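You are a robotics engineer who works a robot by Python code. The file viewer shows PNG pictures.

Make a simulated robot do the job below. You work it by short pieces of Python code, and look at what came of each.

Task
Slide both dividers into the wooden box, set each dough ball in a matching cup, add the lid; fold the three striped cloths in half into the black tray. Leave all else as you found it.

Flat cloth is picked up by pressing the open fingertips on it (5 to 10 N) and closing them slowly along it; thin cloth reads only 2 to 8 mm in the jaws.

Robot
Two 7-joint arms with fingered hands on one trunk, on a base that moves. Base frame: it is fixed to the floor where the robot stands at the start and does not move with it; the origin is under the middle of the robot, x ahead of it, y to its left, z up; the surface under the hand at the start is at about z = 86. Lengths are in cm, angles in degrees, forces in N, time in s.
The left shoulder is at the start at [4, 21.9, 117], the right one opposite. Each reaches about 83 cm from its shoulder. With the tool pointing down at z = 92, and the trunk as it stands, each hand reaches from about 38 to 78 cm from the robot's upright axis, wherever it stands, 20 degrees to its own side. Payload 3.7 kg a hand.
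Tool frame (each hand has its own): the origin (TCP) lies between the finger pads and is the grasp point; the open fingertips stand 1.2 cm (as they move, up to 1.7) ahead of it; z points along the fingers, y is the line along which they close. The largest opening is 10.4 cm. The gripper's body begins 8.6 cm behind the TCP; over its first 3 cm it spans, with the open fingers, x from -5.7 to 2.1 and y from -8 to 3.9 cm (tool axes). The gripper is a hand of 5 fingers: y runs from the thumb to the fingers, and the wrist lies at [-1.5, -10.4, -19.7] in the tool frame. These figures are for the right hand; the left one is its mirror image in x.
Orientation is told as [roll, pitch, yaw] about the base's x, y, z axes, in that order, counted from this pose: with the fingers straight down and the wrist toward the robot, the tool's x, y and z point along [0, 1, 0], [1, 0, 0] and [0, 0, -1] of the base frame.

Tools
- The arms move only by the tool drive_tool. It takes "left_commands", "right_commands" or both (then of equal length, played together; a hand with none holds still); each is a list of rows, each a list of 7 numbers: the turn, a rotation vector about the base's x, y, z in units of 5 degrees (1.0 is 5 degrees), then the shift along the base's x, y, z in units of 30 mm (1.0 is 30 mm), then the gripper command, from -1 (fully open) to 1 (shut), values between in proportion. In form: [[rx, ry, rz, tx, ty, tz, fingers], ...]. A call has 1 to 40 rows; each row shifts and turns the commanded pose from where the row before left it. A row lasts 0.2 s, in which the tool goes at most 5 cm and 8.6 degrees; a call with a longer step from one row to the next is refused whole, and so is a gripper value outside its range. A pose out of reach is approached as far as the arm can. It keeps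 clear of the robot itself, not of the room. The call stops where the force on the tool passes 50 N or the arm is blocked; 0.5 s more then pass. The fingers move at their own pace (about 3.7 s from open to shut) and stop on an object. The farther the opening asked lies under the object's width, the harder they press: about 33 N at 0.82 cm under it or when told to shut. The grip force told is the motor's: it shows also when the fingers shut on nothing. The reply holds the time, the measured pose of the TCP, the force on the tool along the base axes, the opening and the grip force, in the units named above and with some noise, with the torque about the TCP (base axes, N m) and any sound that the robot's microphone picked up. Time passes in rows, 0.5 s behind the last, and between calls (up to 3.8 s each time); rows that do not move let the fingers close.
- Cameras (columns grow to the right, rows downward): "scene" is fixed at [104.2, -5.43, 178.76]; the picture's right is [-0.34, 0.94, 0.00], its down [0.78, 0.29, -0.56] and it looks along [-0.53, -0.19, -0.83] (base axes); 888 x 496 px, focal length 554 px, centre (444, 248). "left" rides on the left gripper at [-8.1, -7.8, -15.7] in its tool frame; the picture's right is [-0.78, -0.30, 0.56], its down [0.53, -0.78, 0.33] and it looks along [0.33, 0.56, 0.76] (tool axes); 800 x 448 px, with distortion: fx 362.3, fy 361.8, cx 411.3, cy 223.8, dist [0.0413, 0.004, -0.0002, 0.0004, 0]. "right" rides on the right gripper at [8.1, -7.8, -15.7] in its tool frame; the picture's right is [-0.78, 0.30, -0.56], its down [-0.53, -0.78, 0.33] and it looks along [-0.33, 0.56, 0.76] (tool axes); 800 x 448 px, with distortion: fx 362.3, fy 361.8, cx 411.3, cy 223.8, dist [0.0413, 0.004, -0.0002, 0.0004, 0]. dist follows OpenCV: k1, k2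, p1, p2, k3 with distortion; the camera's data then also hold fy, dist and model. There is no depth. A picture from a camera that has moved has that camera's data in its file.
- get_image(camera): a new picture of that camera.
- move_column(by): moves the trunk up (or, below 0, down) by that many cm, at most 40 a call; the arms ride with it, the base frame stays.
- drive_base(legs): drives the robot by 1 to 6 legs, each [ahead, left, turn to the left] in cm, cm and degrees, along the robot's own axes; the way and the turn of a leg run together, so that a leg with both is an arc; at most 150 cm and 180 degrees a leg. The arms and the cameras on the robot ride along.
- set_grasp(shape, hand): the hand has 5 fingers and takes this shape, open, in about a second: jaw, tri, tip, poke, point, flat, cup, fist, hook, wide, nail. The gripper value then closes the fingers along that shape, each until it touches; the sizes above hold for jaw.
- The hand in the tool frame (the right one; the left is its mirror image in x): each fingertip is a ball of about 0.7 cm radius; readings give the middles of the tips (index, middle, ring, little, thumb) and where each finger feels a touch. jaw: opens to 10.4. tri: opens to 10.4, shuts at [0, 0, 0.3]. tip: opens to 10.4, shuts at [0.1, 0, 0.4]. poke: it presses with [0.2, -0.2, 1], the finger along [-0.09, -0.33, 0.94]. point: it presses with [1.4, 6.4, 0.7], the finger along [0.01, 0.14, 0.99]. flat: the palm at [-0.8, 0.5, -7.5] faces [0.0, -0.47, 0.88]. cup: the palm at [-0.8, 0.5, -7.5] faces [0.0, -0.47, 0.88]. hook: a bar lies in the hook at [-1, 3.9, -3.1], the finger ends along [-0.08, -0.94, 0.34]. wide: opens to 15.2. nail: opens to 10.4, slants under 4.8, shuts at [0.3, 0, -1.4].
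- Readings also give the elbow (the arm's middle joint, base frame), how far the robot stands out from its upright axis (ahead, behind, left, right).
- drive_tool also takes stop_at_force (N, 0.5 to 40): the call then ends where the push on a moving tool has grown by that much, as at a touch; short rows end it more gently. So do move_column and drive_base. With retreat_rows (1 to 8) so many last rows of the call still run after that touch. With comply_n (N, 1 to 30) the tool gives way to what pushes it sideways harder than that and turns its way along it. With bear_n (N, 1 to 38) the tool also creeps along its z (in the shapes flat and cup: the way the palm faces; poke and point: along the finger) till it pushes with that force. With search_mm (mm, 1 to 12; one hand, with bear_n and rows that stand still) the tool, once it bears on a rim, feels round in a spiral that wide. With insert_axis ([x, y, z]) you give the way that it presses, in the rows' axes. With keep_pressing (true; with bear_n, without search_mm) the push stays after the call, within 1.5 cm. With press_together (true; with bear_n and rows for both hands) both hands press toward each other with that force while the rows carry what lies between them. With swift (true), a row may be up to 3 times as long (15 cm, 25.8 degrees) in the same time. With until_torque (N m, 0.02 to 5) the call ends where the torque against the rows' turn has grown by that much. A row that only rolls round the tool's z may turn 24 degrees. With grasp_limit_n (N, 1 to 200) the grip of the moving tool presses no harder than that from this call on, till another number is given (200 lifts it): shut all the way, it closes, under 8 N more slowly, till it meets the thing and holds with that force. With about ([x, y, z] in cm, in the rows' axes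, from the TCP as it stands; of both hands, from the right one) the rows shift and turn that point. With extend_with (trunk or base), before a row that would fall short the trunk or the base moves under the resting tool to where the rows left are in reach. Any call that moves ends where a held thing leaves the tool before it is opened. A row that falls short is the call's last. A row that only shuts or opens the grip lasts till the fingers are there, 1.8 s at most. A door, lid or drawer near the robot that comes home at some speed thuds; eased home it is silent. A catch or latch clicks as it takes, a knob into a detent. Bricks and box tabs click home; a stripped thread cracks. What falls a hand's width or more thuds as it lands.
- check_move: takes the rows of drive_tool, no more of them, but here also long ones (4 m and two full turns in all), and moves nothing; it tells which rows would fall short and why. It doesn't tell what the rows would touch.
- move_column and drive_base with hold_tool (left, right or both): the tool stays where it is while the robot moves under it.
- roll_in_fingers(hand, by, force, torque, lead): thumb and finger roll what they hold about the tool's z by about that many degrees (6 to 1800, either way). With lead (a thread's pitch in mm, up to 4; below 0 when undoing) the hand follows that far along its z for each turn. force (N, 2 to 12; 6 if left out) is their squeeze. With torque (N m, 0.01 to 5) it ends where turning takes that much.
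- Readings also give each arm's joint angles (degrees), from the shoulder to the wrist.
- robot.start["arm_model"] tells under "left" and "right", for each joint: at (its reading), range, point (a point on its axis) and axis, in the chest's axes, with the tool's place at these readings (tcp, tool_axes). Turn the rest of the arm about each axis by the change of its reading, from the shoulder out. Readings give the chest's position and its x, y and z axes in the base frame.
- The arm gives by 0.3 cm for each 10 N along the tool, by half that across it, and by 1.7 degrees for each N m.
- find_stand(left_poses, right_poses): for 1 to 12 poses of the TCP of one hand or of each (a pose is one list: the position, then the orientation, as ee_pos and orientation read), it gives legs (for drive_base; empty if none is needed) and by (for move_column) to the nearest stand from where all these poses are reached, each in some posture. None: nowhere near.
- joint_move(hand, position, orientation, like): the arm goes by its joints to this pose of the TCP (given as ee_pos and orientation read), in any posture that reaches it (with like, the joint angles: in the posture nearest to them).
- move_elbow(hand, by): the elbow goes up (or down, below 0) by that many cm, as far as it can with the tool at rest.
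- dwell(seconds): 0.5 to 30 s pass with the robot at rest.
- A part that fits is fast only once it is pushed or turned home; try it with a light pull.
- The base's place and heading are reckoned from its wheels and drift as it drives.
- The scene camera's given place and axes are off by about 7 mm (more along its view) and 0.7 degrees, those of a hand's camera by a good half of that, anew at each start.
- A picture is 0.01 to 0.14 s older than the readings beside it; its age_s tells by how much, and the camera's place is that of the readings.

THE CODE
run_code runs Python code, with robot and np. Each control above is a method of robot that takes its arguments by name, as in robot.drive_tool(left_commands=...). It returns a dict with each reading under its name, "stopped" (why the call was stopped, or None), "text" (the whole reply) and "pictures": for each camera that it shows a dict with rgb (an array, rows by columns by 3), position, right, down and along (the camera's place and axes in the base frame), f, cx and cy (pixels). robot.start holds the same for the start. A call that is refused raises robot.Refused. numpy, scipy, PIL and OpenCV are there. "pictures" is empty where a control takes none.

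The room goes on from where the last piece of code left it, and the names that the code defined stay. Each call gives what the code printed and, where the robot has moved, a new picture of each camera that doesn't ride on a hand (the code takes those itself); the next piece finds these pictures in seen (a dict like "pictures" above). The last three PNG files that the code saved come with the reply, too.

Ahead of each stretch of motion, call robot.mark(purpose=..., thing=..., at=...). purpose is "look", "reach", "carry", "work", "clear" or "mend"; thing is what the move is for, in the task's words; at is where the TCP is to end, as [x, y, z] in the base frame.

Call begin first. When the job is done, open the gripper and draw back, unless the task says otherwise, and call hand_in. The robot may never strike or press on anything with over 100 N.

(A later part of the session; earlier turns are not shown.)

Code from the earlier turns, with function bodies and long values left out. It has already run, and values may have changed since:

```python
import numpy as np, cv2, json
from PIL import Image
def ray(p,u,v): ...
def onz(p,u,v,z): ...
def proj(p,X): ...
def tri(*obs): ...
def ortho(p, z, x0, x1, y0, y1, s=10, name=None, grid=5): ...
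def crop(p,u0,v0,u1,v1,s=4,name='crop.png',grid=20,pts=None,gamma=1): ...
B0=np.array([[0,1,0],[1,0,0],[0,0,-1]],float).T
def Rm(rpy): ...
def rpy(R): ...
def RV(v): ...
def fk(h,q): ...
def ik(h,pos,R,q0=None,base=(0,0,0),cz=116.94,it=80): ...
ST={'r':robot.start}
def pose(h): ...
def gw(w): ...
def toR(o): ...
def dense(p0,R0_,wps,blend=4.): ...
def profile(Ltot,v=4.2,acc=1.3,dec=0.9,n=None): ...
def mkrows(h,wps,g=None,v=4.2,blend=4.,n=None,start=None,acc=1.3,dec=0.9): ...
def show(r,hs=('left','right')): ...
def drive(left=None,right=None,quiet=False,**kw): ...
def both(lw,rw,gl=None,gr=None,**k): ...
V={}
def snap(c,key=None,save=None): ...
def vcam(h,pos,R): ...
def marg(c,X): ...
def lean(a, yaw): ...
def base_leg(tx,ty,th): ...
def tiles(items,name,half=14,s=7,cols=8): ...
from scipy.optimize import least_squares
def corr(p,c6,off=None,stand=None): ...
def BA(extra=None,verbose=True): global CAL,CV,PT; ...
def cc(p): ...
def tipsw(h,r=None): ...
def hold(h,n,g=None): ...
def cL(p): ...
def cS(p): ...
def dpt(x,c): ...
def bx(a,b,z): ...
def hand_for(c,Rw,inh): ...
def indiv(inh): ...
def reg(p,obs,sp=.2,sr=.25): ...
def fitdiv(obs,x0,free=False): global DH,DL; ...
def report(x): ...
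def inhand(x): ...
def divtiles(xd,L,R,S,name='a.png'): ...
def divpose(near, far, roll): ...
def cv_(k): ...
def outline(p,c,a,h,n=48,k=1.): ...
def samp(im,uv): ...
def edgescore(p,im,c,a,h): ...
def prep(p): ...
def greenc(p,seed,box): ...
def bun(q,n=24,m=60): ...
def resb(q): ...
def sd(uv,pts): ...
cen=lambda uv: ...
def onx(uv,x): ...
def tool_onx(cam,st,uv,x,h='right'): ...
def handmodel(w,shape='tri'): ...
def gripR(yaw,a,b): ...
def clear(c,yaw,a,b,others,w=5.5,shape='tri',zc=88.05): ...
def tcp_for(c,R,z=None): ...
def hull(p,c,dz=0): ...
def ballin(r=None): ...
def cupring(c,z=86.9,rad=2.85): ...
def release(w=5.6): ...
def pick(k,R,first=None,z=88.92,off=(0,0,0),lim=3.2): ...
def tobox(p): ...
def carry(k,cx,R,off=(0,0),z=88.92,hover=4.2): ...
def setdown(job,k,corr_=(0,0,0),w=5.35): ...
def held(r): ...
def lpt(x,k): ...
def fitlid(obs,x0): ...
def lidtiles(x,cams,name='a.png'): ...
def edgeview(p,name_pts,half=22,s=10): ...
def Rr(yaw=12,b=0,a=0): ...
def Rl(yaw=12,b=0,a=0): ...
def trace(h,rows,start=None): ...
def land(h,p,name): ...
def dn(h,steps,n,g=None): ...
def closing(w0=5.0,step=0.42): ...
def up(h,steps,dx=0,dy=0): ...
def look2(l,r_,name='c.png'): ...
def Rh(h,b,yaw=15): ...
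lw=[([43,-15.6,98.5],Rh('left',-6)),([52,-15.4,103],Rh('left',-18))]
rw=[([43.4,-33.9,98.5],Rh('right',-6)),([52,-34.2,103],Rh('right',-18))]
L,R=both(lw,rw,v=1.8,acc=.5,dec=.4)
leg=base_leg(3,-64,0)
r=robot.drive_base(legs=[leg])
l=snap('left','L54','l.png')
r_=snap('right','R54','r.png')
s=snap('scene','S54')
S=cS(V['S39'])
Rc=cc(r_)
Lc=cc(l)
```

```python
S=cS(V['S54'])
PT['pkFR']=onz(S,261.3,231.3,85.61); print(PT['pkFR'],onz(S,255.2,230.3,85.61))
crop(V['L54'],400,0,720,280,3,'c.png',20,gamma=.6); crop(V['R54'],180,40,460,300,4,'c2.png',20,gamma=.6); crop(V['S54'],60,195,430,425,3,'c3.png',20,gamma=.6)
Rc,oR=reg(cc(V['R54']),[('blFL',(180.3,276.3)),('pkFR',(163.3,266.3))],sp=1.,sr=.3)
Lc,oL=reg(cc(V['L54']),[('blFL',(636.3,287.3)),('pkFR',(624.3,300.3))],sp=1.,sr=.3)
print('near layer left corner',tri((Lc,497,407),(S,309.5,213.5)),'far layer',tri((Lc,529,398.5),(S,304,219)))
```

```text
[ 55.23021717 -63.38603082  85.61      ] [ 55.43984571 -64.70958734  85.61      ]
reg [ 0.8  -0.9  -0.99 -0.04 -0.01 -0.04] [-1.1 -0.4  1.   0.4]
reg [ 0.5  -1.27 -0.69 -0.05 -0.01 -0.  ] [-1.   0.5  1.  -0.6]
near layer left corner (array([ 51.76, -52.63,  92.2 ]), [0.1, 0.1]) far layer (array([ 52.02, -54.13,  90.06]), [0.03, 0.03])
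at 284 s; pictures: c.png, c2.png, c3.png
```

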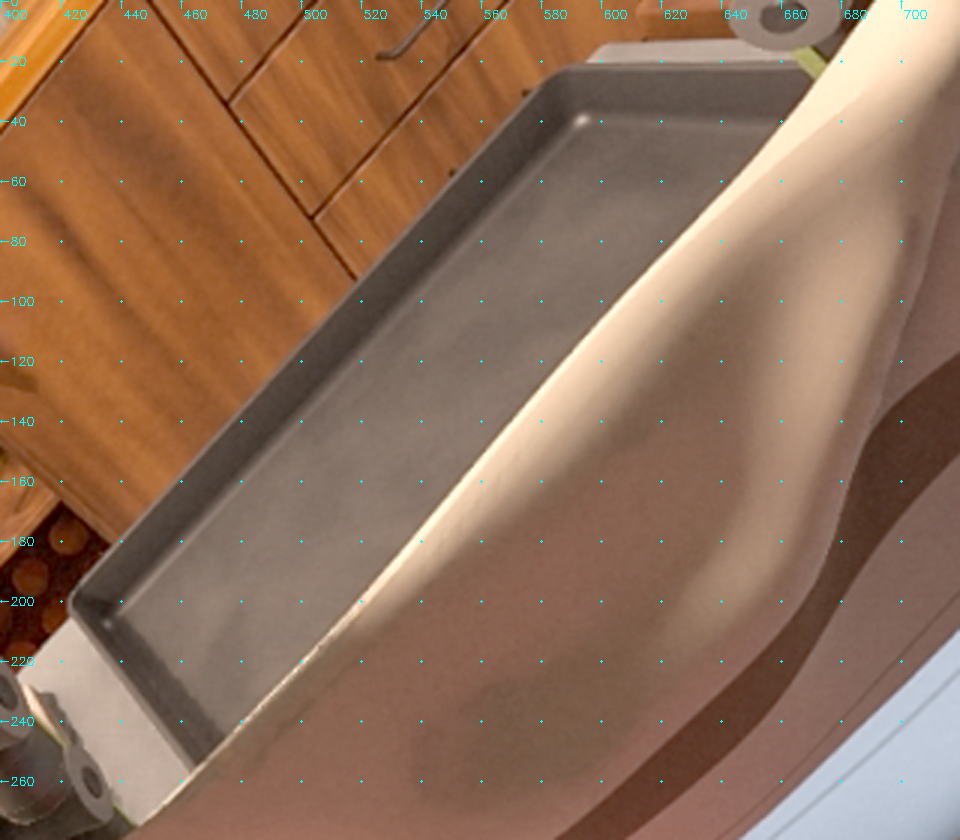

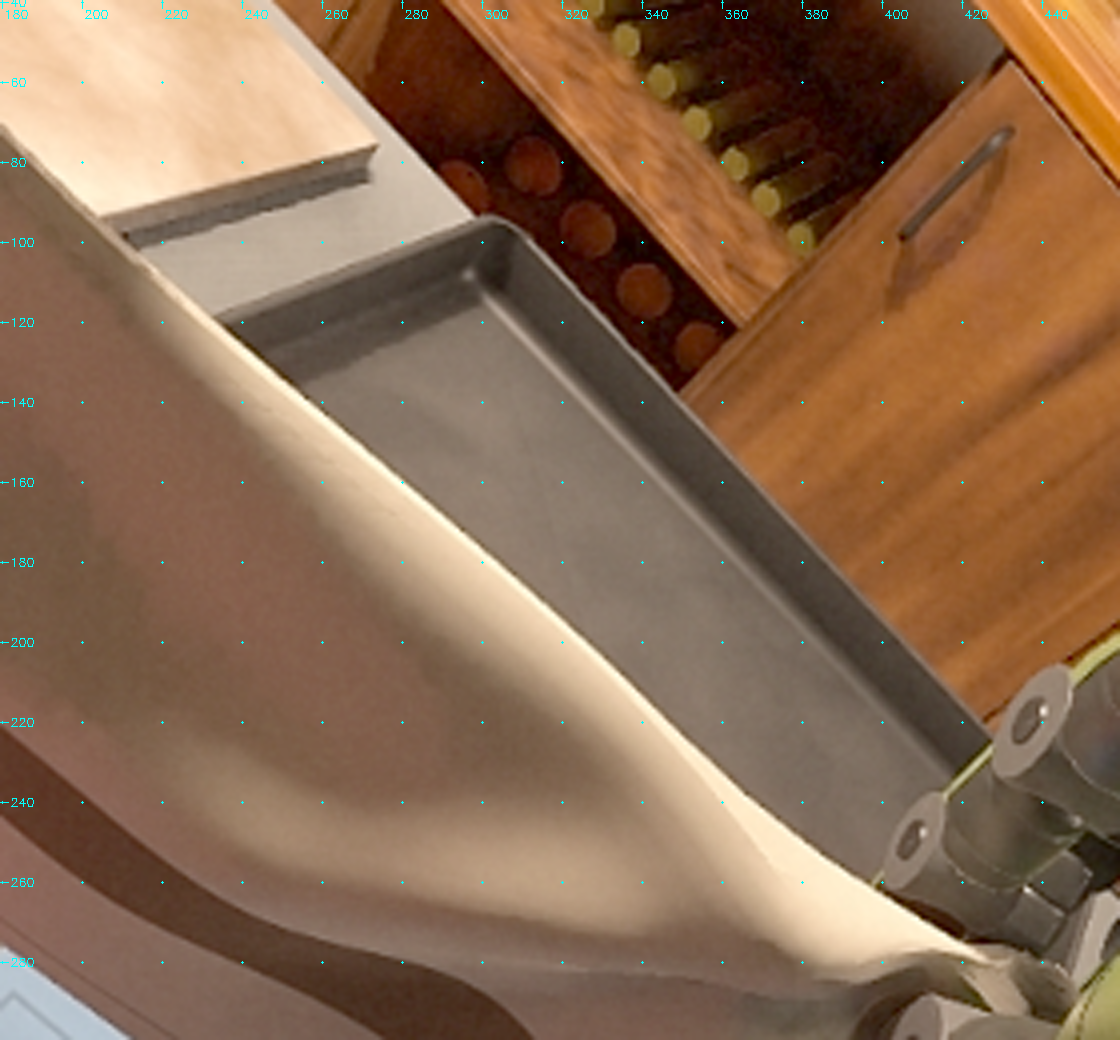

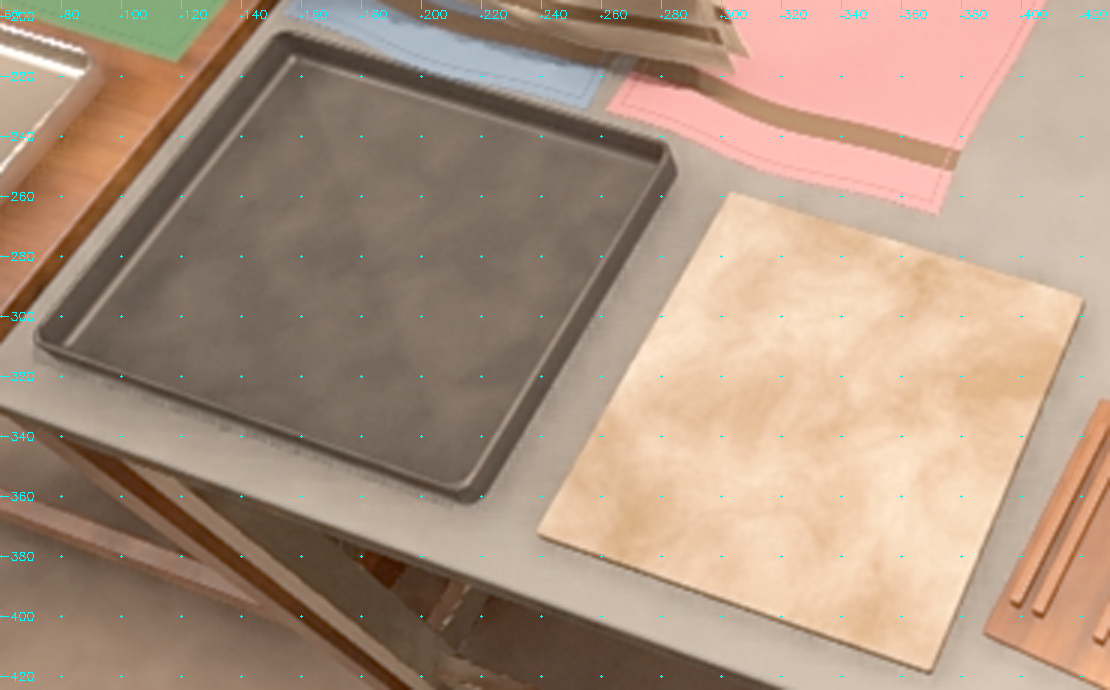

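```python
PT['bdFR']=onz(S,238.7,372.7,86.39)
def reg2(p,obs,sp=(1,1,.15),sr=.25):
    def mk(o): return corr(p,np.zeros(6),o)|{'rgb':p['rgb']}
    f=lambda o:np.r_[np.concatenate([(proj(mk(o),PT[k] if isinstance(k,str) else k)[0]-uv)/1. for k,uv in obs]),o/(list(sp)+[sr]*3)]
    s=least_squares(f,np.zeros(6),loss='soft_l1',f_scale=2); print('reg',s.x.round(2),(s.fun[:-6]).round(1)); return mk(s.x),s.x
Rc,oR=reg2(cc(V['R54']),[('blFL',(180.3,276.3)),('pkFR',(163.3,266.3)),('bdFR',(273.5,76))])
Lc,oL=reg2(cc(V['L54']),[('blFL',(636.3,287.3)),('pkFR',(624.3,300.3))])
print('near layer left corner',tri((Lc,497,407),(S,309.5,213.5)),'far layer',tri((Lc,529,398.5),(S,304,219)))
print('tray floor corners (world)',onz(Lc,593.5,40,86),onz(Lc,436,207,86),onz(Rc,298,109,86),onz(Rc,392,396,86))
print(onz(S,157.5,214,86),onz(S,82,310,86),onz(S,279,247,86))
OFF=np.array([0.3,-1.1,0])
def laypath(xe,yl,yr,zf=0.):
    # xe: where the free edges are to end (world); returns way points for both hands
    P=[(xe-6,103.0,-28),(xe+2.2,102.0,-32),(xe+2.2,99.2+zf,-32),(xe-1,97.0+zf,-32),(xe-4.5,93.8+zf,-31),(xe-8.6,90.2+zf,-30),(xe-11.3,89.2+zf,-30)]
    return [[(np.array([x,y,z])-OFF,Rh(h,b)) for x,z,b in P] for h,y in(('left',yl),('right',yr))]
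lw,rw=laypath(76.5,-61.7,-80.0)
L,R=both(lw[:5],rw[:5],v=2.6,acc=.7,dec=.3,blend=2.5)
print(len(L),robot.check_move(left_commands=L,right_commands=R)['text'])
for (p,Ra),(q,Rb) in zip(trace('left',L),trace('right',R)): print(p.round(1),np.round(rpy(Ra)),q.round(1),np.round(rpy(Rb)),round(np.linalg.norm(p-q),2))
```

```text
reg [ 0.16 -1.09  0.03  0.03 -0.13 -0.08] [-1.4 -0.5  1.2  0.7  0.5 -0.3]
reg [ 0.13 -1.22 -0.01 -0.03  0.   -0.01] [-1.1  0.6  1.2 -0.7]
near layer left corner (array([ 51.77, -52.45,  92.34]), [0.02, 0.02]) far layer (array([ 52.02, -53.98,  90.16]), [0.08, 0.08])
tray floor corners (world) [ 82.81121651 -85.51182066  86.        ] [ 82.7194341  -56.31298698  86.        ] [ 82.99874992 -56.07867416  86.        ] [ 60.0393005  -85.91371438  86.        ]
[ 58.99809611 -86.07012213  86.        ] [ 82.97225652 -85.56873345  86.        ] [ 57.63931972 -57.75729351  86.        ]
21 every row is in reach
left fingertips at the last pose, as now bent (base frame): [[72.0, -61.2, 93.5], [72.0, -59.4, 93.5], [72.3, -57.9, 94.0], [72.1, -56.4, 95.5], [70.8, -60.3, 93.0]]
right fingertips at the last pose, as now bent (base frame): [[72.5, -78.1, 93.9], [73.9, -79.4, 94.8], [73.2, -81.3, 94.8], [73.0, -82.7, 96.0], [71.6, -79.0, 93.5]]
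[ 53.5 -55.  103. ] [  5. -18. -16.] [ 53.4 -73.6 103. ] [ -5. -18.  15.] 18.66
[ 54.6 -55.3 103. ] [  5. -18. -16.] [ 54.5 -74.  103. ] [ -5. -18.  16.] 18.64
[ 56.3 -55.9 103. ] [  5. -19. -16.] [ 56.3 -74.5 103. ] [ -5. -19.  16.] 18.6
[ 58.7 -56.7 103. ] [  6. -20. -16.] [ 58.6 -75.3 103. ] [ -6. -21.  16.] 18.55
[ 61.1 -57.5 103. ] [  6. -22. -16.] [ 61. -76. 103.] [ -6. -22.  16.] 18.5
[ 63.4 -58.3 103. ] [  7. -23. -16.] [ 63.4 -76.8 103. ] [ -7. -23.  16.] 18.45
[ 65.8 -59.1 103. ] [  7. -24. -16.] [ 65.7 -77.5 103. ] [ -7. -24.  16.] 18.4
[ 68.1 -59.9 103. ] [  7. -26. -17.] [ 68.1 -78.2 103. ] [ -7. -26.  17.] 18.35
[ 70.5 -60.4 102.9] [  8. -27. -17.] [ 70.5 -78.8 102.9] [ -8. -27.  17.] 18.31
[ 73.  -60.6 102.7] [  8. -28. -17.] [ 73.  -78.9 102.7] [ -8. -28.  17.] 18.3
[ 75.5 -60.6 102.4] [  9. -29. -17.] [ 75.5 -78.9 102.4] [ -9. -29.  17.] 18.3
[ 77.8 -60.6 101.9] [  9. -30. -17.] [ 77.8 -78.9 101.9] [ -9. -30.  17.] 18.3
[ 78.3 -60.6 100. ] [  9. -31. -18.] [ 78.3 -78.9 100. ] [ -9. -31.  18.] 18.3
[ 77.3 -60.6  98.4] [  9. -31. -18.] [ 77.3 -78.9  98.4] [ -9. -31.  18.] 18.3
[ 75.7 -60.6  97.3] [  9. -31. -18.] [ 75.7 -78.9  97.3] [ -9. -31.  18.] 18.3
[ 74.5 -60.6  96.3] [  9. -31. -17.] [ 74.5 -78.9  96.3] [ -9. -31.  17.] 18.3
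[ 73.5 -60.6  95.4] [  9. -30. -17.] [ 73.5 -78.9  95.4] [ -9. -30.  17.] 18.3
[ 72.7 -60.6  94.7] [  9. -30. -17.] [ 72.7 -78.9  94.7] [ -9. -30.  17.] 18.3
[ 72.2 -60.6  94.2] [  9. -30. -17.] [ 72.2 -78.9  94.2] [ -9. -30.  17.] 18.3
[ 71.8 -60.6  93.9] [  9. -30. -17.] [ 71.8 -78.9  93.9] [ -9. -30.  17.] 18.3
[ 71.7 -60.6  93.8] [  9. -30. -17.] [ 71.7 -78.9  93.8] [ -9. -30.  17.] 18.3
at 284 s; pictures: scene
```

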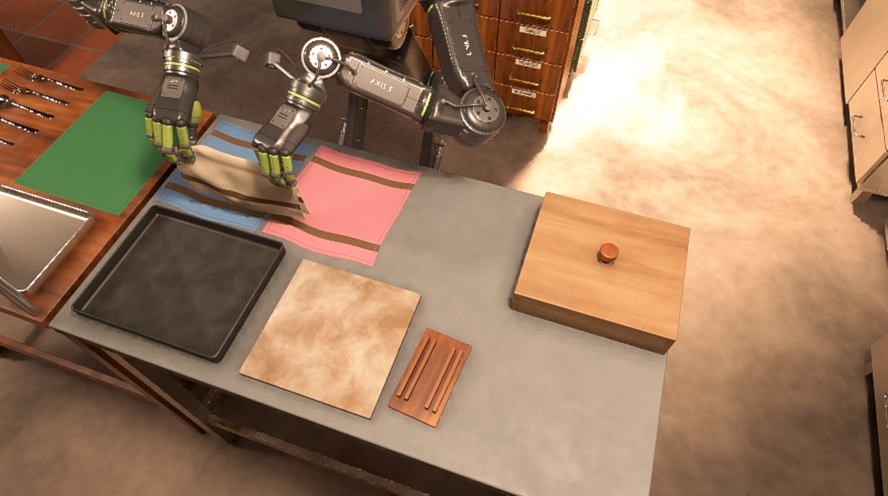

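```python
OFF=np.array([0.15,-1.15,0])
lw,rw=laypath(76.5,-61.7,-80.0)
L,R=both(lw[:5],rw[:5],v=2.4,acc=.7,dec=.3,blend=2.5)
robot.mark(purpose='carry',thing='cream striped cloth',at=[float(x) for x in rw[-1][0].round(1)])
r=drive(L,R)
print(r['left_fingertips'],r['right_fingertips'])
l=snap('left','L55','l.png'); r_=snap('right','R55','r.png')
s=snap('scene','S55'); crop(s,60,170,320,380,4,'c.png',0);
```

```text
t=288.9 stopped=None base=[3.17, -63.38, -0.1] cz=121.89
 left: [71.82, -60.49, 93.71] [8.8, -30.0, -17.4] F=[-0.2, -0.1, 0.3] M=[0.0, 0.03, 0.0] gap=0.0 gf=7.7 q=[54, 15, -62, 75, -2, -48, 52] el=[32.9, -34.9, 104.3]
 right: [71.8, -78.81, 93.77] [-8.7, -29.7, 17.2] F=[0.0, 0.0, 0.8] M=[-0.01, 0.11, 0.06] gap=0.64 gf=8.1 q=[58, 35, -70, 82, 8, -38, 56] el=[30.69, -101.69, 108.4]
[[-0.56, 0.34, 0.36], [1.14, -0.01, 0.4], [2.73, -0.03, 0.09], [4.25, 0.26, -1.21], [-0.09, -1.15, 0.2]] [[0.58, 0.89, 0.43], [-1.03, 2.19, 0.26], [-2.81, 1.07, 0.04], [-4.37, 1.17, -1.18], [-0.1, -0.42, 0.22]]
at 289 s; pictures: scene, l.png, r.png, c.png
```

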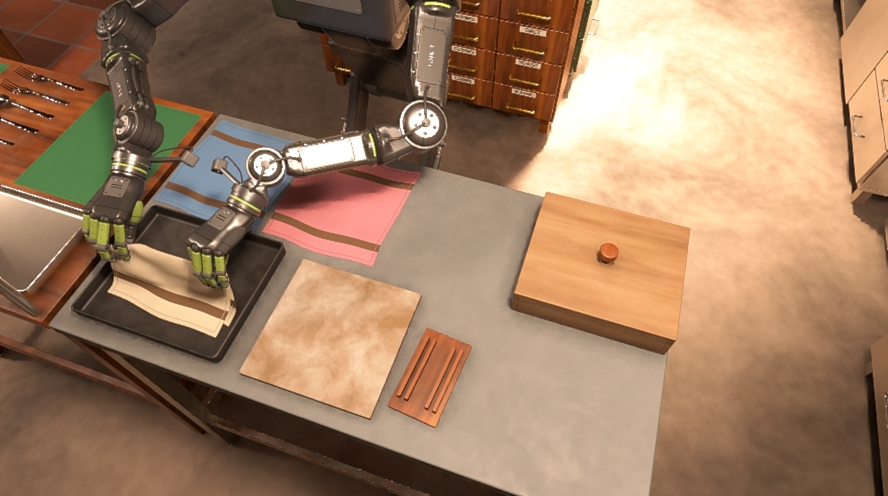

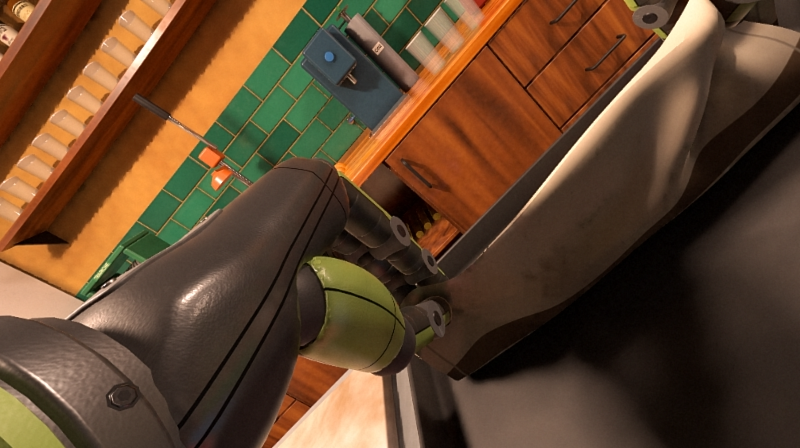

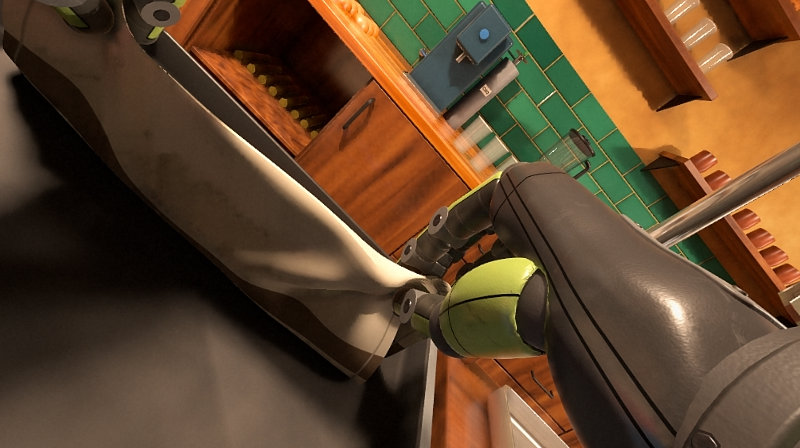

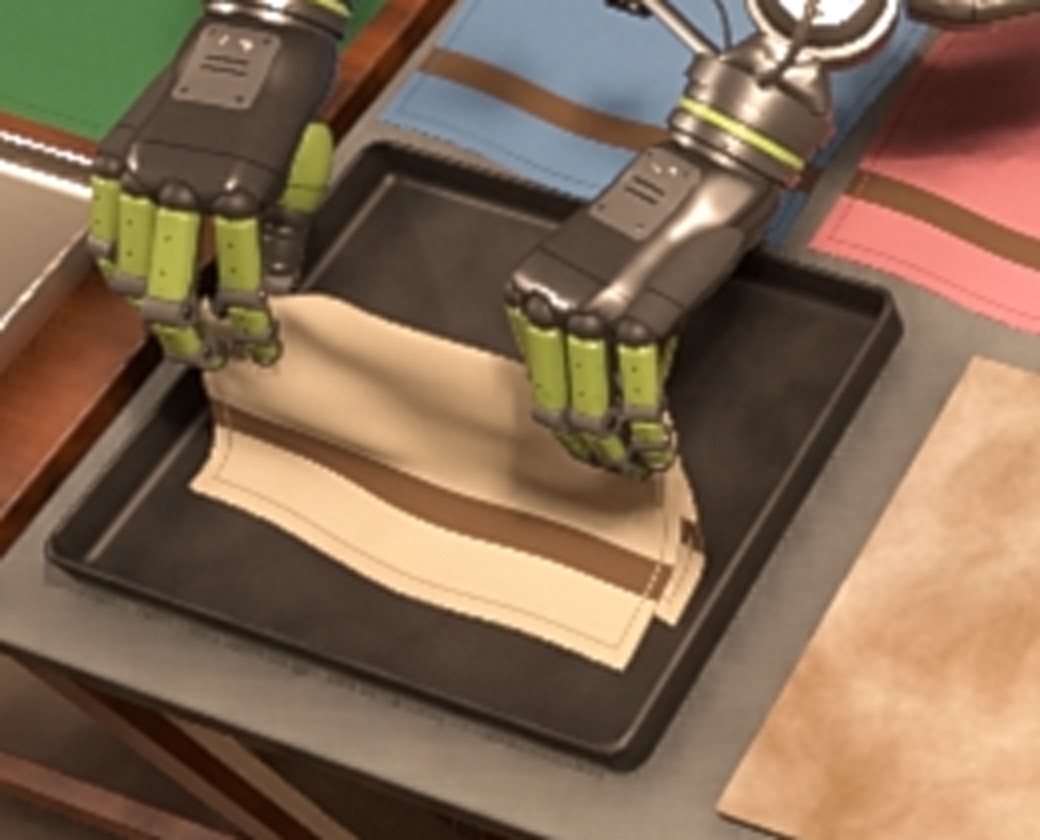

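```python
ortho(cS(s),86.1,55,87,-90,-52,20,'o0.png',5)
lw,rw=laypath(76.3,-61.9,-80.3)
L,R=both(lw[5:],rw[5:],v=1.3,acc=.5,dec=.3,blend=2.5)
r=drive(L,R)
l=snap('left','L56','l.png'); r_=snap('right','R56','r.png')
s=snap('scene','S56'); 
a=ortho(cS(V['S55']),86.1,55,87,-90,-52,20,None,5); b=ortho(cS(s),86.1,55,87,-90,-52,20,None,5)
Image.fromarray(np.hstack([a,b])).save('o.png')
```

```text
t=291.5 stopped=None base=[3.17, -63.38, -0.1] cz=121.92
 left: [64.85, -60.76, 89.18] [8.4, -28.8, -17.1] F=[-0.1, -0.3, 0.7] M=[0.0, 0.07, -0.02] gap=0.0 gf=7.2 q=[43, 18, -62, 88, -10, -54, 56] el=[28.93, -32.9, 100.29]
 right: [64.92, -79.16, 89.23] [-8.6, -29.2, 17.2] F=[0.2, 0.2, 1.0] M=[0.0, 0.15, 0.07] gap=0.64 gf=7.8 q=[48, 41, -69, 95, -3, -43, 64] el=[26.4, -104.4, 105.51]
at 291 s; pictures: scene, l.png, r.png, o.png
```

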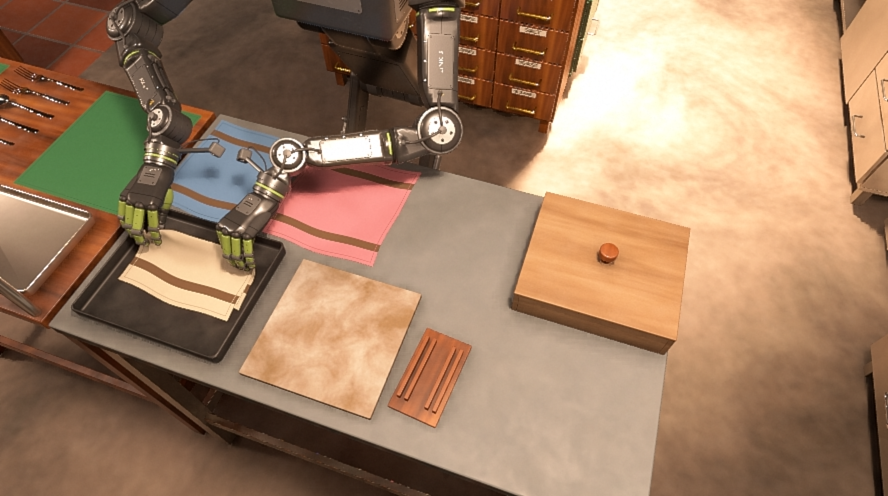

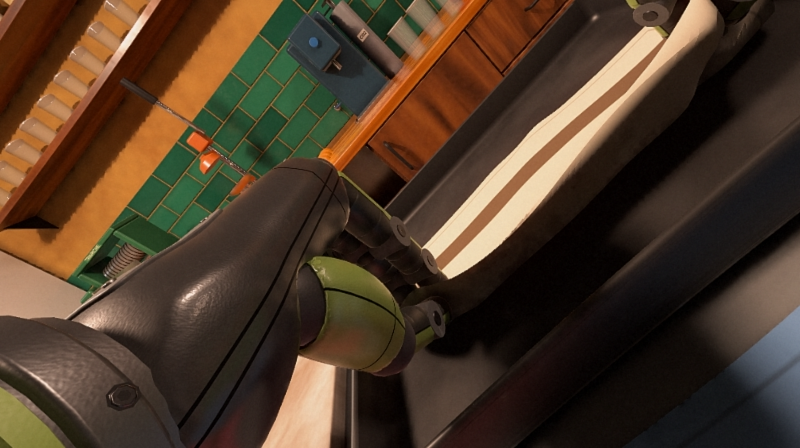

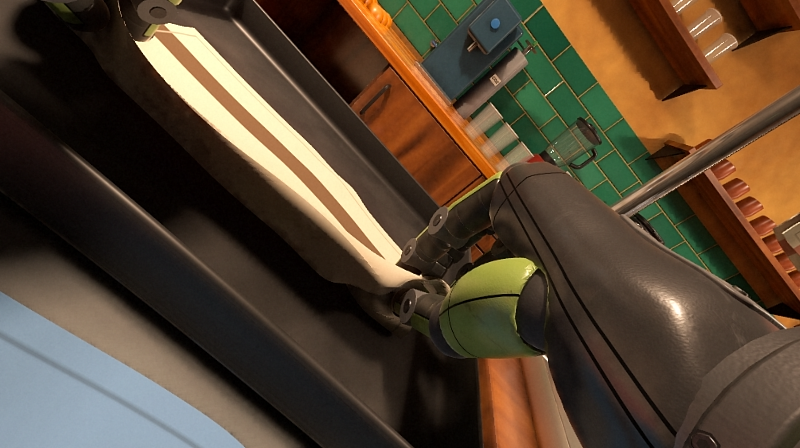

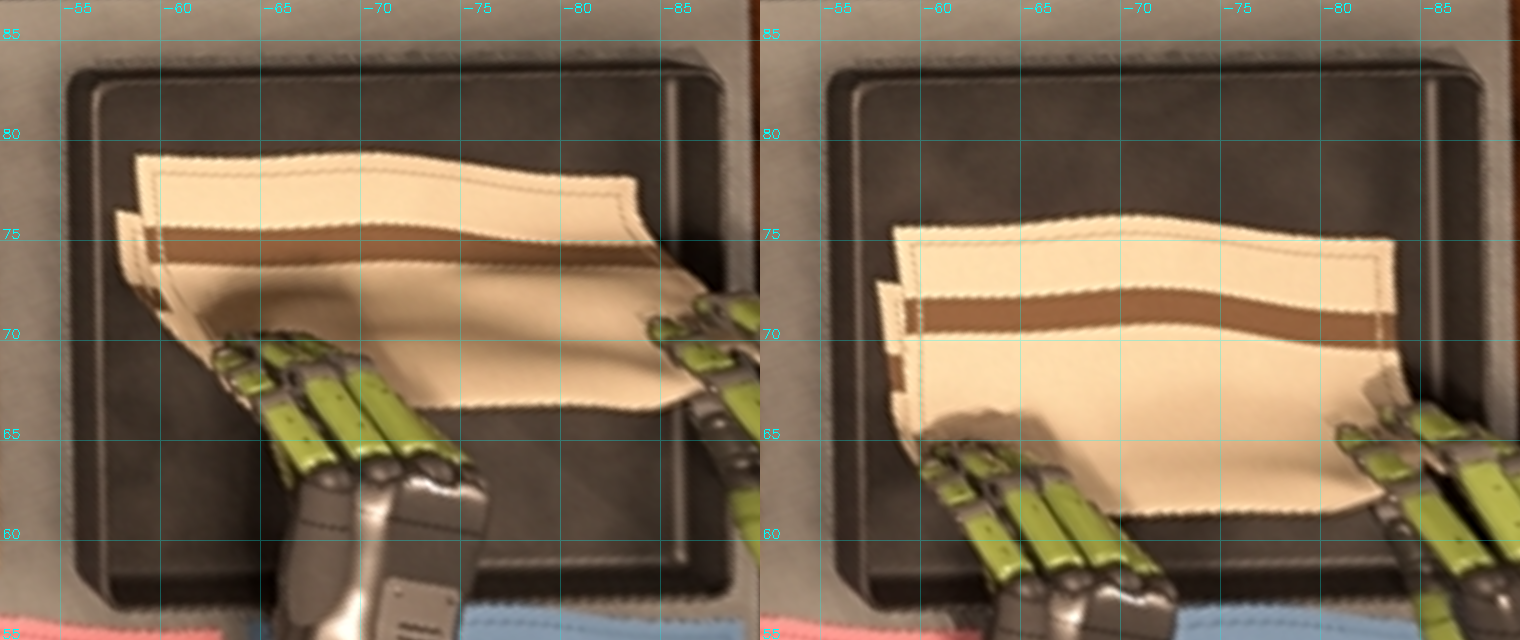

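```python
def wp(P,yl,yr): return [[(np.array([x,y,z])-OFF,Rh(h,b)) for x,z,b in P] for h,y in(('left',yl),('right',yr))]
def seg(lw,rw,sl,sr,gl=None,gr=None,**k):
    n=max(len(mkrows('left',lw,start=sl,**k)),len(mkrows('right',rw,start=sr,**k)))
    return mkrows('left',lw,gl,n=n,start=sl,**k),mkrows('right',rw,gr,n=n,start=sr,**k)
lw,rw=wp([(64.6,95,-22),(62.4,100.5,-15)],-61.9,-80.3)
L1,R1=seg(lw,rw,None,None,v=2.2,acc=.7,dec=.5)
lw2,rw2=wp([(63.3,98.9,-14),(65.5,97,-14),(68.5,93.8,-14),(71.5,90.3,-14),(73.5,89.0,-14)],-61.9,-80.3)
L2,R2=seg(lw2,rw2,lw[-1],rw[-1],v=1.3,acc=.4,dec=.3,blend=2.5)
L,R=L1+L2,R1+R2
print(len(L),robot.check_move(left_commands=L,right_commands=R)['text'][:80])
robot.mark(purpose='mend',thing='cream striped cloth',at=[float(x) for x in rw2[-1][0].round(1)])
r=drive(L,R)
l=snap('left','L57','l.png'); r_=snap('right','R57','r.png')
s=snap('scene','S57'); 
ortho(cS(s),86.1,55,87,-90,-52,20,'o.png',5);
```

```text
25 every row is in reach
left fingertips at the last pose, as now bent (base frame)
t=297.2 stopped=None base=[3.17, -63.38, -0.1] cz=122.01
 left: [73.38, -60.76, 89.02] [3.7, -13.5, -15.4] F=[-0.1, -0.4, 0.0] M=[0.01, 0.0, 0.02] gap=0.0 gf=7.6 q=[59, 6, -58, 54, 21, -48, 33] el=[34.92, -39.5, 106.61]
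 right: [73.35, -79.15, 88.96] [-3.6, -13.6, 15.5] F=[0.0, -0.1, 0.6] M=[0.02, 0.06, 0.05] gap=0.64 gf=7.8 q=[65, 28, -74, 64, 40, -38, 34] el=[33.82, -98.1, 110.19]
at 297 s; pictures: scene, l.png, r.png, o.png
```

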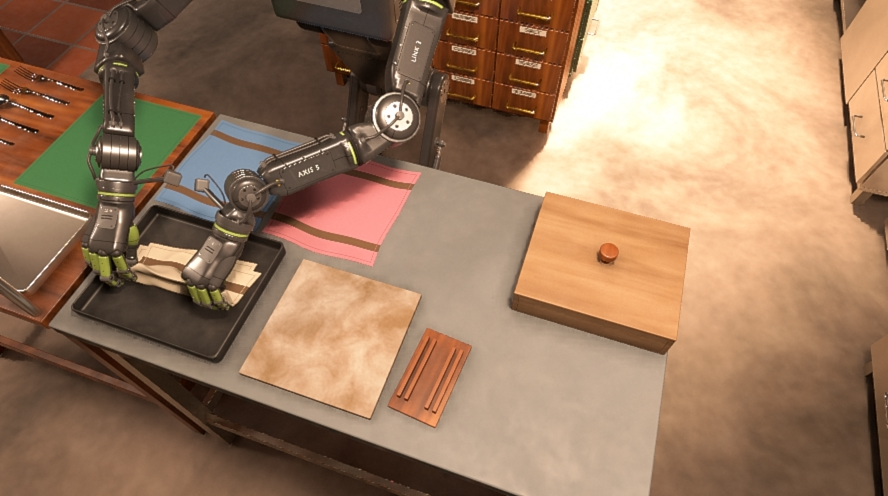

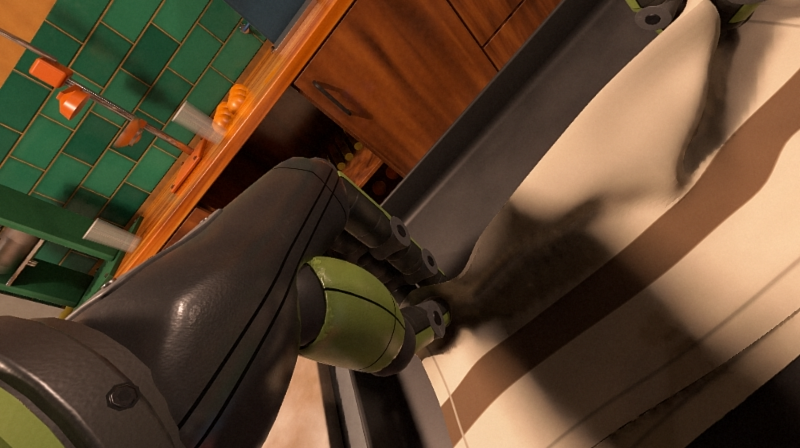

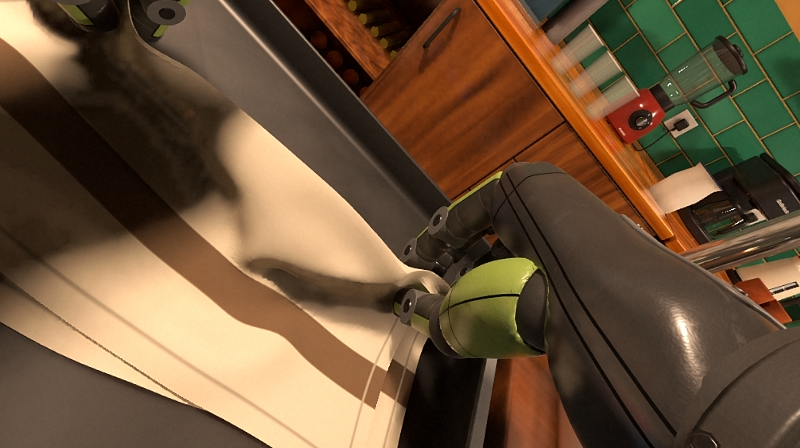

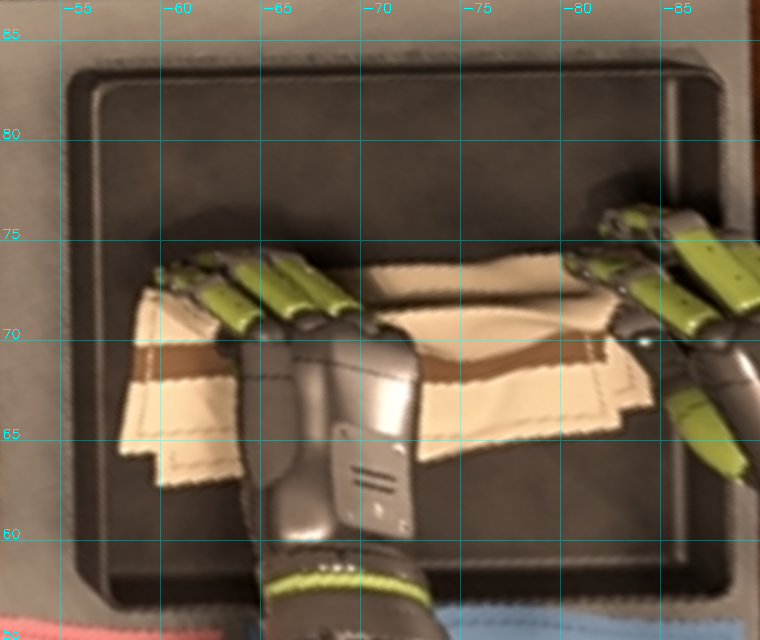

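```python
robot.mark(purpose='clear',thing='cream striped cloth',at=[73.6,-79.15,88.9])
pl,Rl_=pose('left'); pr,Rr_=pose('right')
L=mkrows('left',[(pl+[1.5,0,-.2],None)],n=4); R=mkrows('right',[(pr+[0,0,-.15],None)],n=4)
L+=hold('left',2,gw(3.2)); R+=hold('right',2,gw(3.2))
r=drive(L,R)
print(r['left_fingertips'],r['right_fingertips'])
l=snap('left','L58','l.png'); r_=snap('right','R58','r.png')
s=snap('scene','S58'); 
ortho(cS(s),86.1,55,87,-90,-52,20,'o.png',5);
```

```text
t=299.3 stopped=None base=[3.17, -63.38, -0.1] cz=122.01
 left: [74.84, -60.73, 88.79] [3.7, -13.5, -15.3] F=[-0.4, -0.1, 0.1] M=[0.0, -0.02, 0.03] gap=3.24 gf=0.0 q=[61, 4, -58, 47, 22, -44, 30] el=[35.49, -40.9, 107.41]
 right: [73.4, -79.19, 88.82] [-3.6, -13.6, 15.5] F=[0.2, -0.4, 0.5] M=[0.03, 0.07, 0.06] gap=3.24 gf=0.0 q=[65, 28, -74, 64, 40, -38, 34] el=[33.81, -98.01, 110.23]
 left_mean force: [-0.26, 0.08, 0.04]
 right_mean force: [0.15, -0.32, 0.57]
[[-0.63, 2.32, 0.4], [1.07, 2.25, 0.44], [2.91, 2.43, 0.01], [4.3, 2.53, -1.28], [0.01, -2.39, 0.27]] [[0.66, 2.33, 0.41], [-1.08, 2.41, 0.39], [-2.81, 2.21, 0.0], [-4.26, 2.59, -1.2], [-0.02, -2.4, 0.3]]
at 299 s; pictures: scene, l.png, r.png, o.png
```

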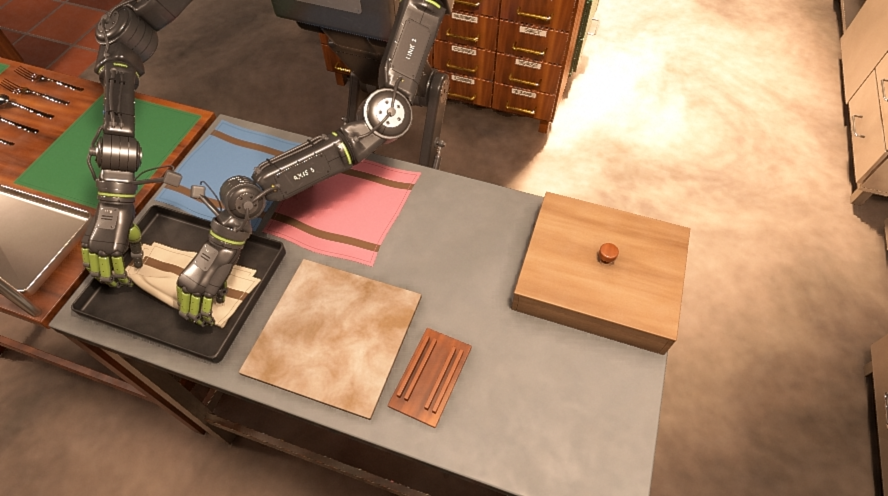

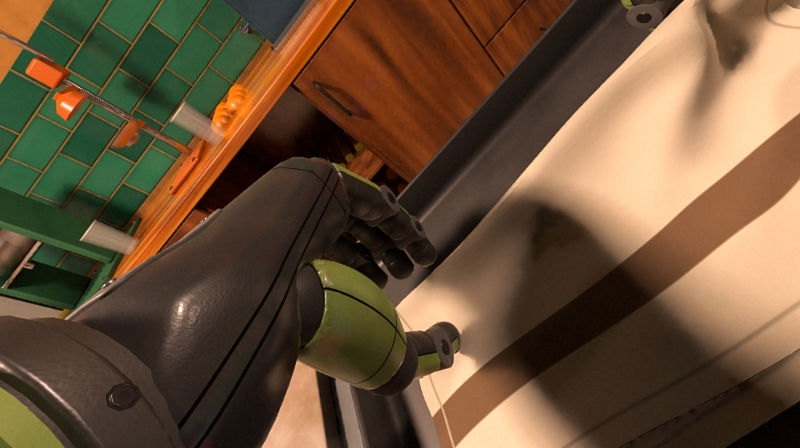

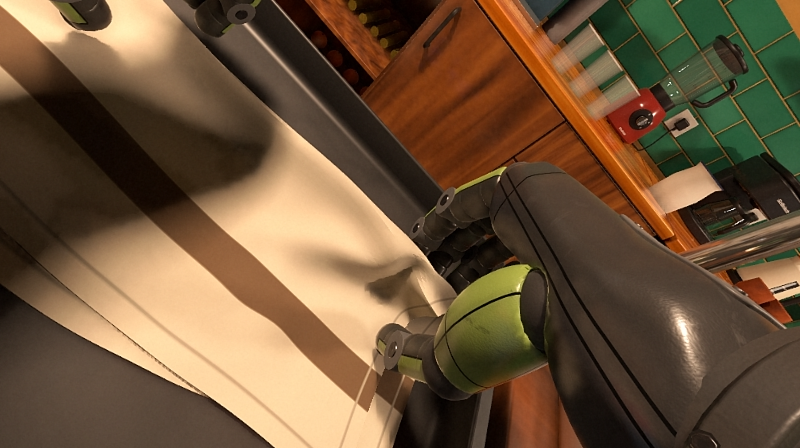

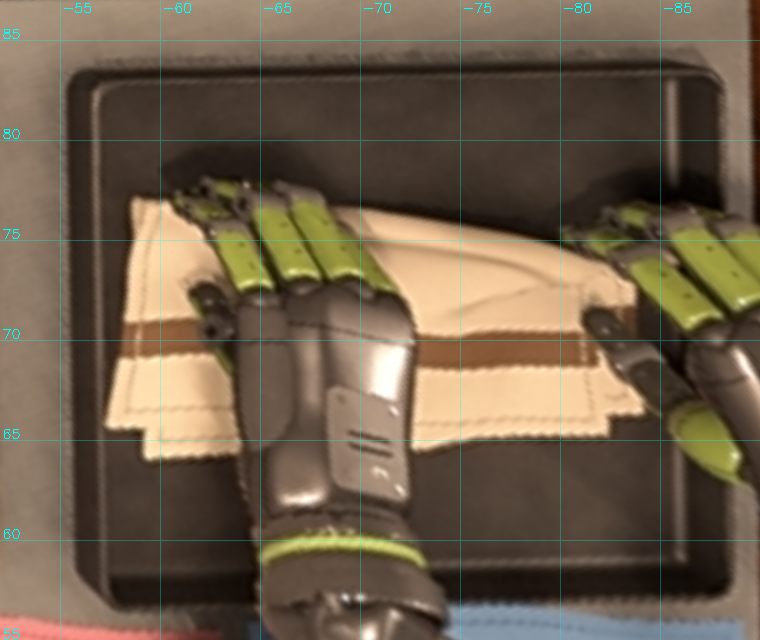

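```python
robot.mark(purpose='clear',thing='cream striped cloth',at=[75,-79.5,93])
pl,Rl_=pose('left'); pr,Rr_=pose('right')
lw=[(pl+[0.2,0.2,1.5],None),(pl+[0,0.6,4.5],Rh('left',-18,12))]
rw=[(pr+[3.4,0,0.3],Rh('right',-18)),(pr+[3.6,-.2,2.2],Rh('right',-19)),(pr+[1.5,-.6,4.5],Rh('right',-18,12))]
L,R=both(lw,rw,v=1.3,acc=.5,dec=.4,blend=1.5)
print(len(L),robot.check_move(left_commands=L,right_commands=R)['text'][:80])
r=drive(L,R)
l=snap('left','L59','l.png'); r_=snap('right','R59','r.png')
s=snap('scene','S59'); 
ortho(cS(s),86.1,55,87,-90,-52,20,'o.png',5);
```

```text
10 every row is in reach
left fingertips at the last pose, as now bent (base frame)
t=301.8 stopped=None base=[3.17, -63.38, -0.1] cz=121.97
 left: [74.78, -60.05, 93.35] [4.1, -17.3, -12.6] F=[-0.4, 0.0, -0.2] M=[0.0, -0.07, 0.02] gap=3.24 gf=0.0 q=[62, 8, -58, 58, 18, -50, 38] el=[35.6, -38.7, 107.79]
 right: [74.8, -79.79, 93.28] [-4.2, -17.2, 12.8] F=[0.1, -0.1, 0.5] M=[0.0, 0.07, 0.03] gap=3.24 gf=0.0 q=[68, 29, -73, 66, 36, -41, 38] el=[34.01, -98.61, 111.5]
at 302 s; pictures: scene, l.png, r.png, o.png
```

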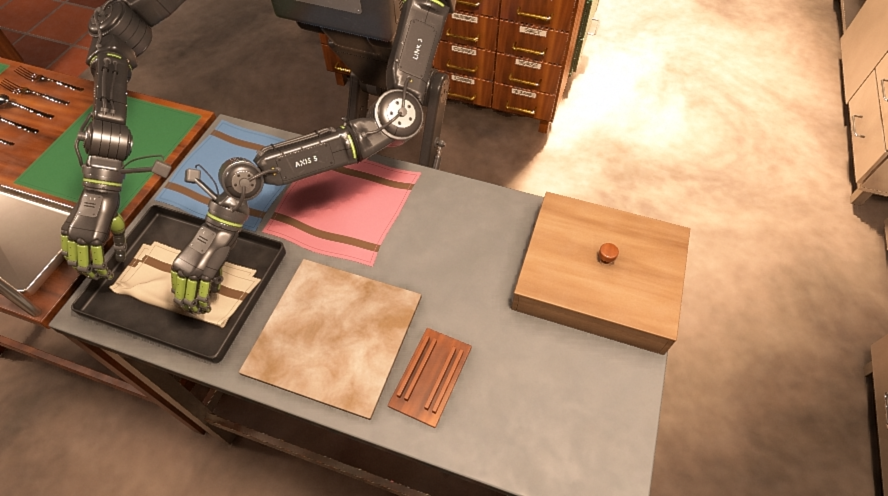

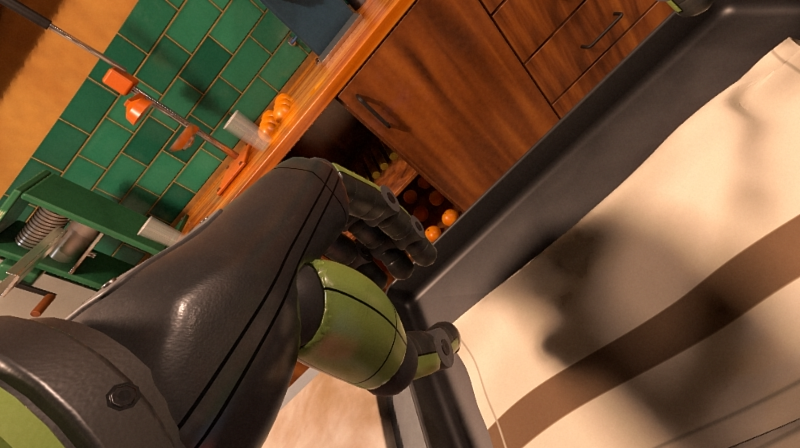

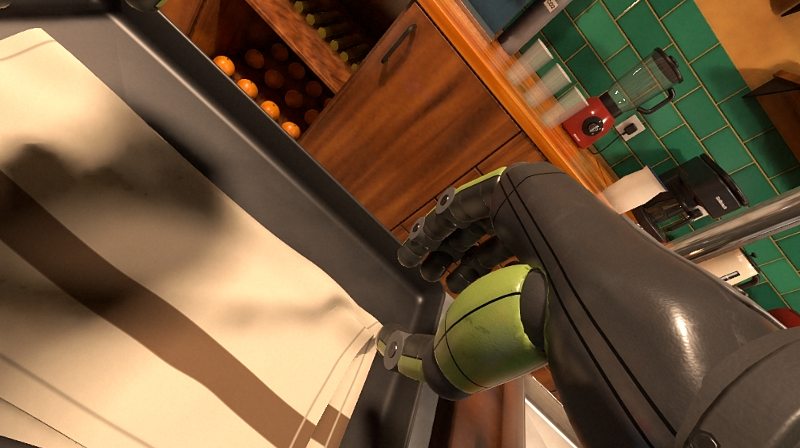

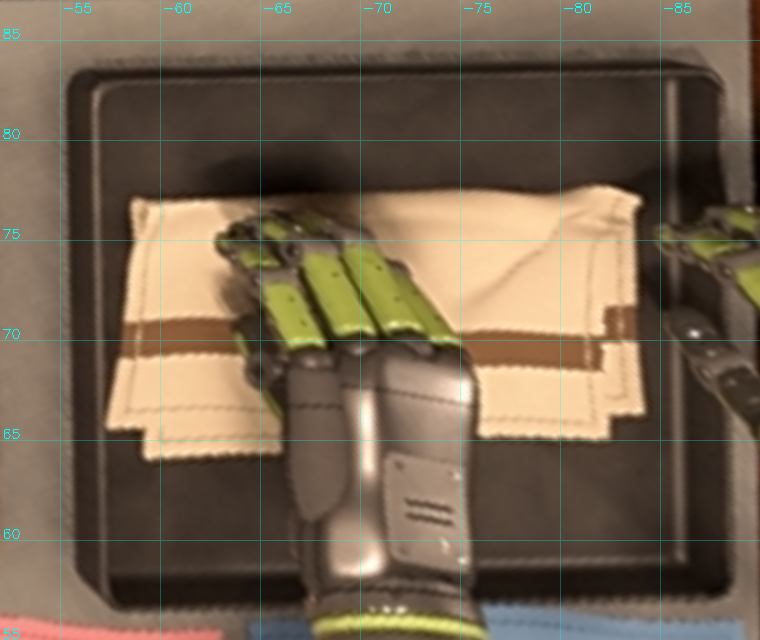

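```python
def thumb_at(h,xy,z,R):
    o=R@[0,-2.4,0.9]; return np.array([xy[0]-o[0],xy[1]-o[1],z])-OFF
RLt=Rh('left',-17,12); RRt=Rh('right',-17,12)
pL=thumb_at('left',(67.4,-59.8),89.0,RLt); pR=thumb_at('right',(67.2,-80.6),89.0,RRt)
robot.mark(purpose='work',thing='cream striped cloth',at=[float(x) for x in pR.round(1)])
L,R=both([(pL+[1,0,2.2],RLt),(pL,RLt)],[(pR+[1,0,2.2],RRt),(pR,RRt)],v=1.6,acc=.6,dec=.4,blend=2)
r=drive(L,R)
r=drive(dn('left',[.2,.1],6),dn('right',[.2,.1],6),bear_n=1.8)
l=snap('left','L60','l.png'); r_=snap('right','R60','r.png')
```

```text
t=303.9 stopped=None base=[3.17, -63.38, -0.1] cz=121.99
 left: [69.26, -59.15, 89.04] [3.6, -16.9, -12.8] F=[0.3, 0.1, -0.2] M=[-0.01, -0.01, -0.01] gap=3.24 gf=0.0 q=[52, 14, -60, 73, 12, -54, 45] el=[32.49, -35.0, 103.79]
 right: [69.07, -78.87, 89.08] [-3.7, -17.1, 12.7] F=[0.2, -0.4, 0.9] M=[0.02, 0.11, 0.07] gap=3.24 gf=0.0 q=[59, 34, -73, 81, 24, -44, 50] el=[31.1, -101.3, 108.68]
t=305.5 stopped=None base=[3.17, -63.38, -0.1] cz=122.0
 left: [69.38, -59.21, 88.32] [3.6, -16.9, -12.8] F=[-0.2, 0.1, 0.2] M=[-0.01, -0.01, 0.0] gap=3.25 gf=0.1 q=[52, 14, -60, 72, 12, -53, 45] el=[32.41, -35.2, 103.6]
 right: [69.09, -78.94, 88.49] [-3.6, -17.1, 12.7] F=[0.2, -0.1, 0.8] M=[-0.01, 0.1, 0.03] gap=3.24 gf=0.0 q=[59, 34, -73, 80, 23, -43, 50] el=[31.01, -101.2, 108.4]
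 left_mean force: [-0.2, 0.18, 0.14]
 right_mean force: [0.27, -0.25, 0.77]
at 306 s; pictures: scene, l.png, r.png
```

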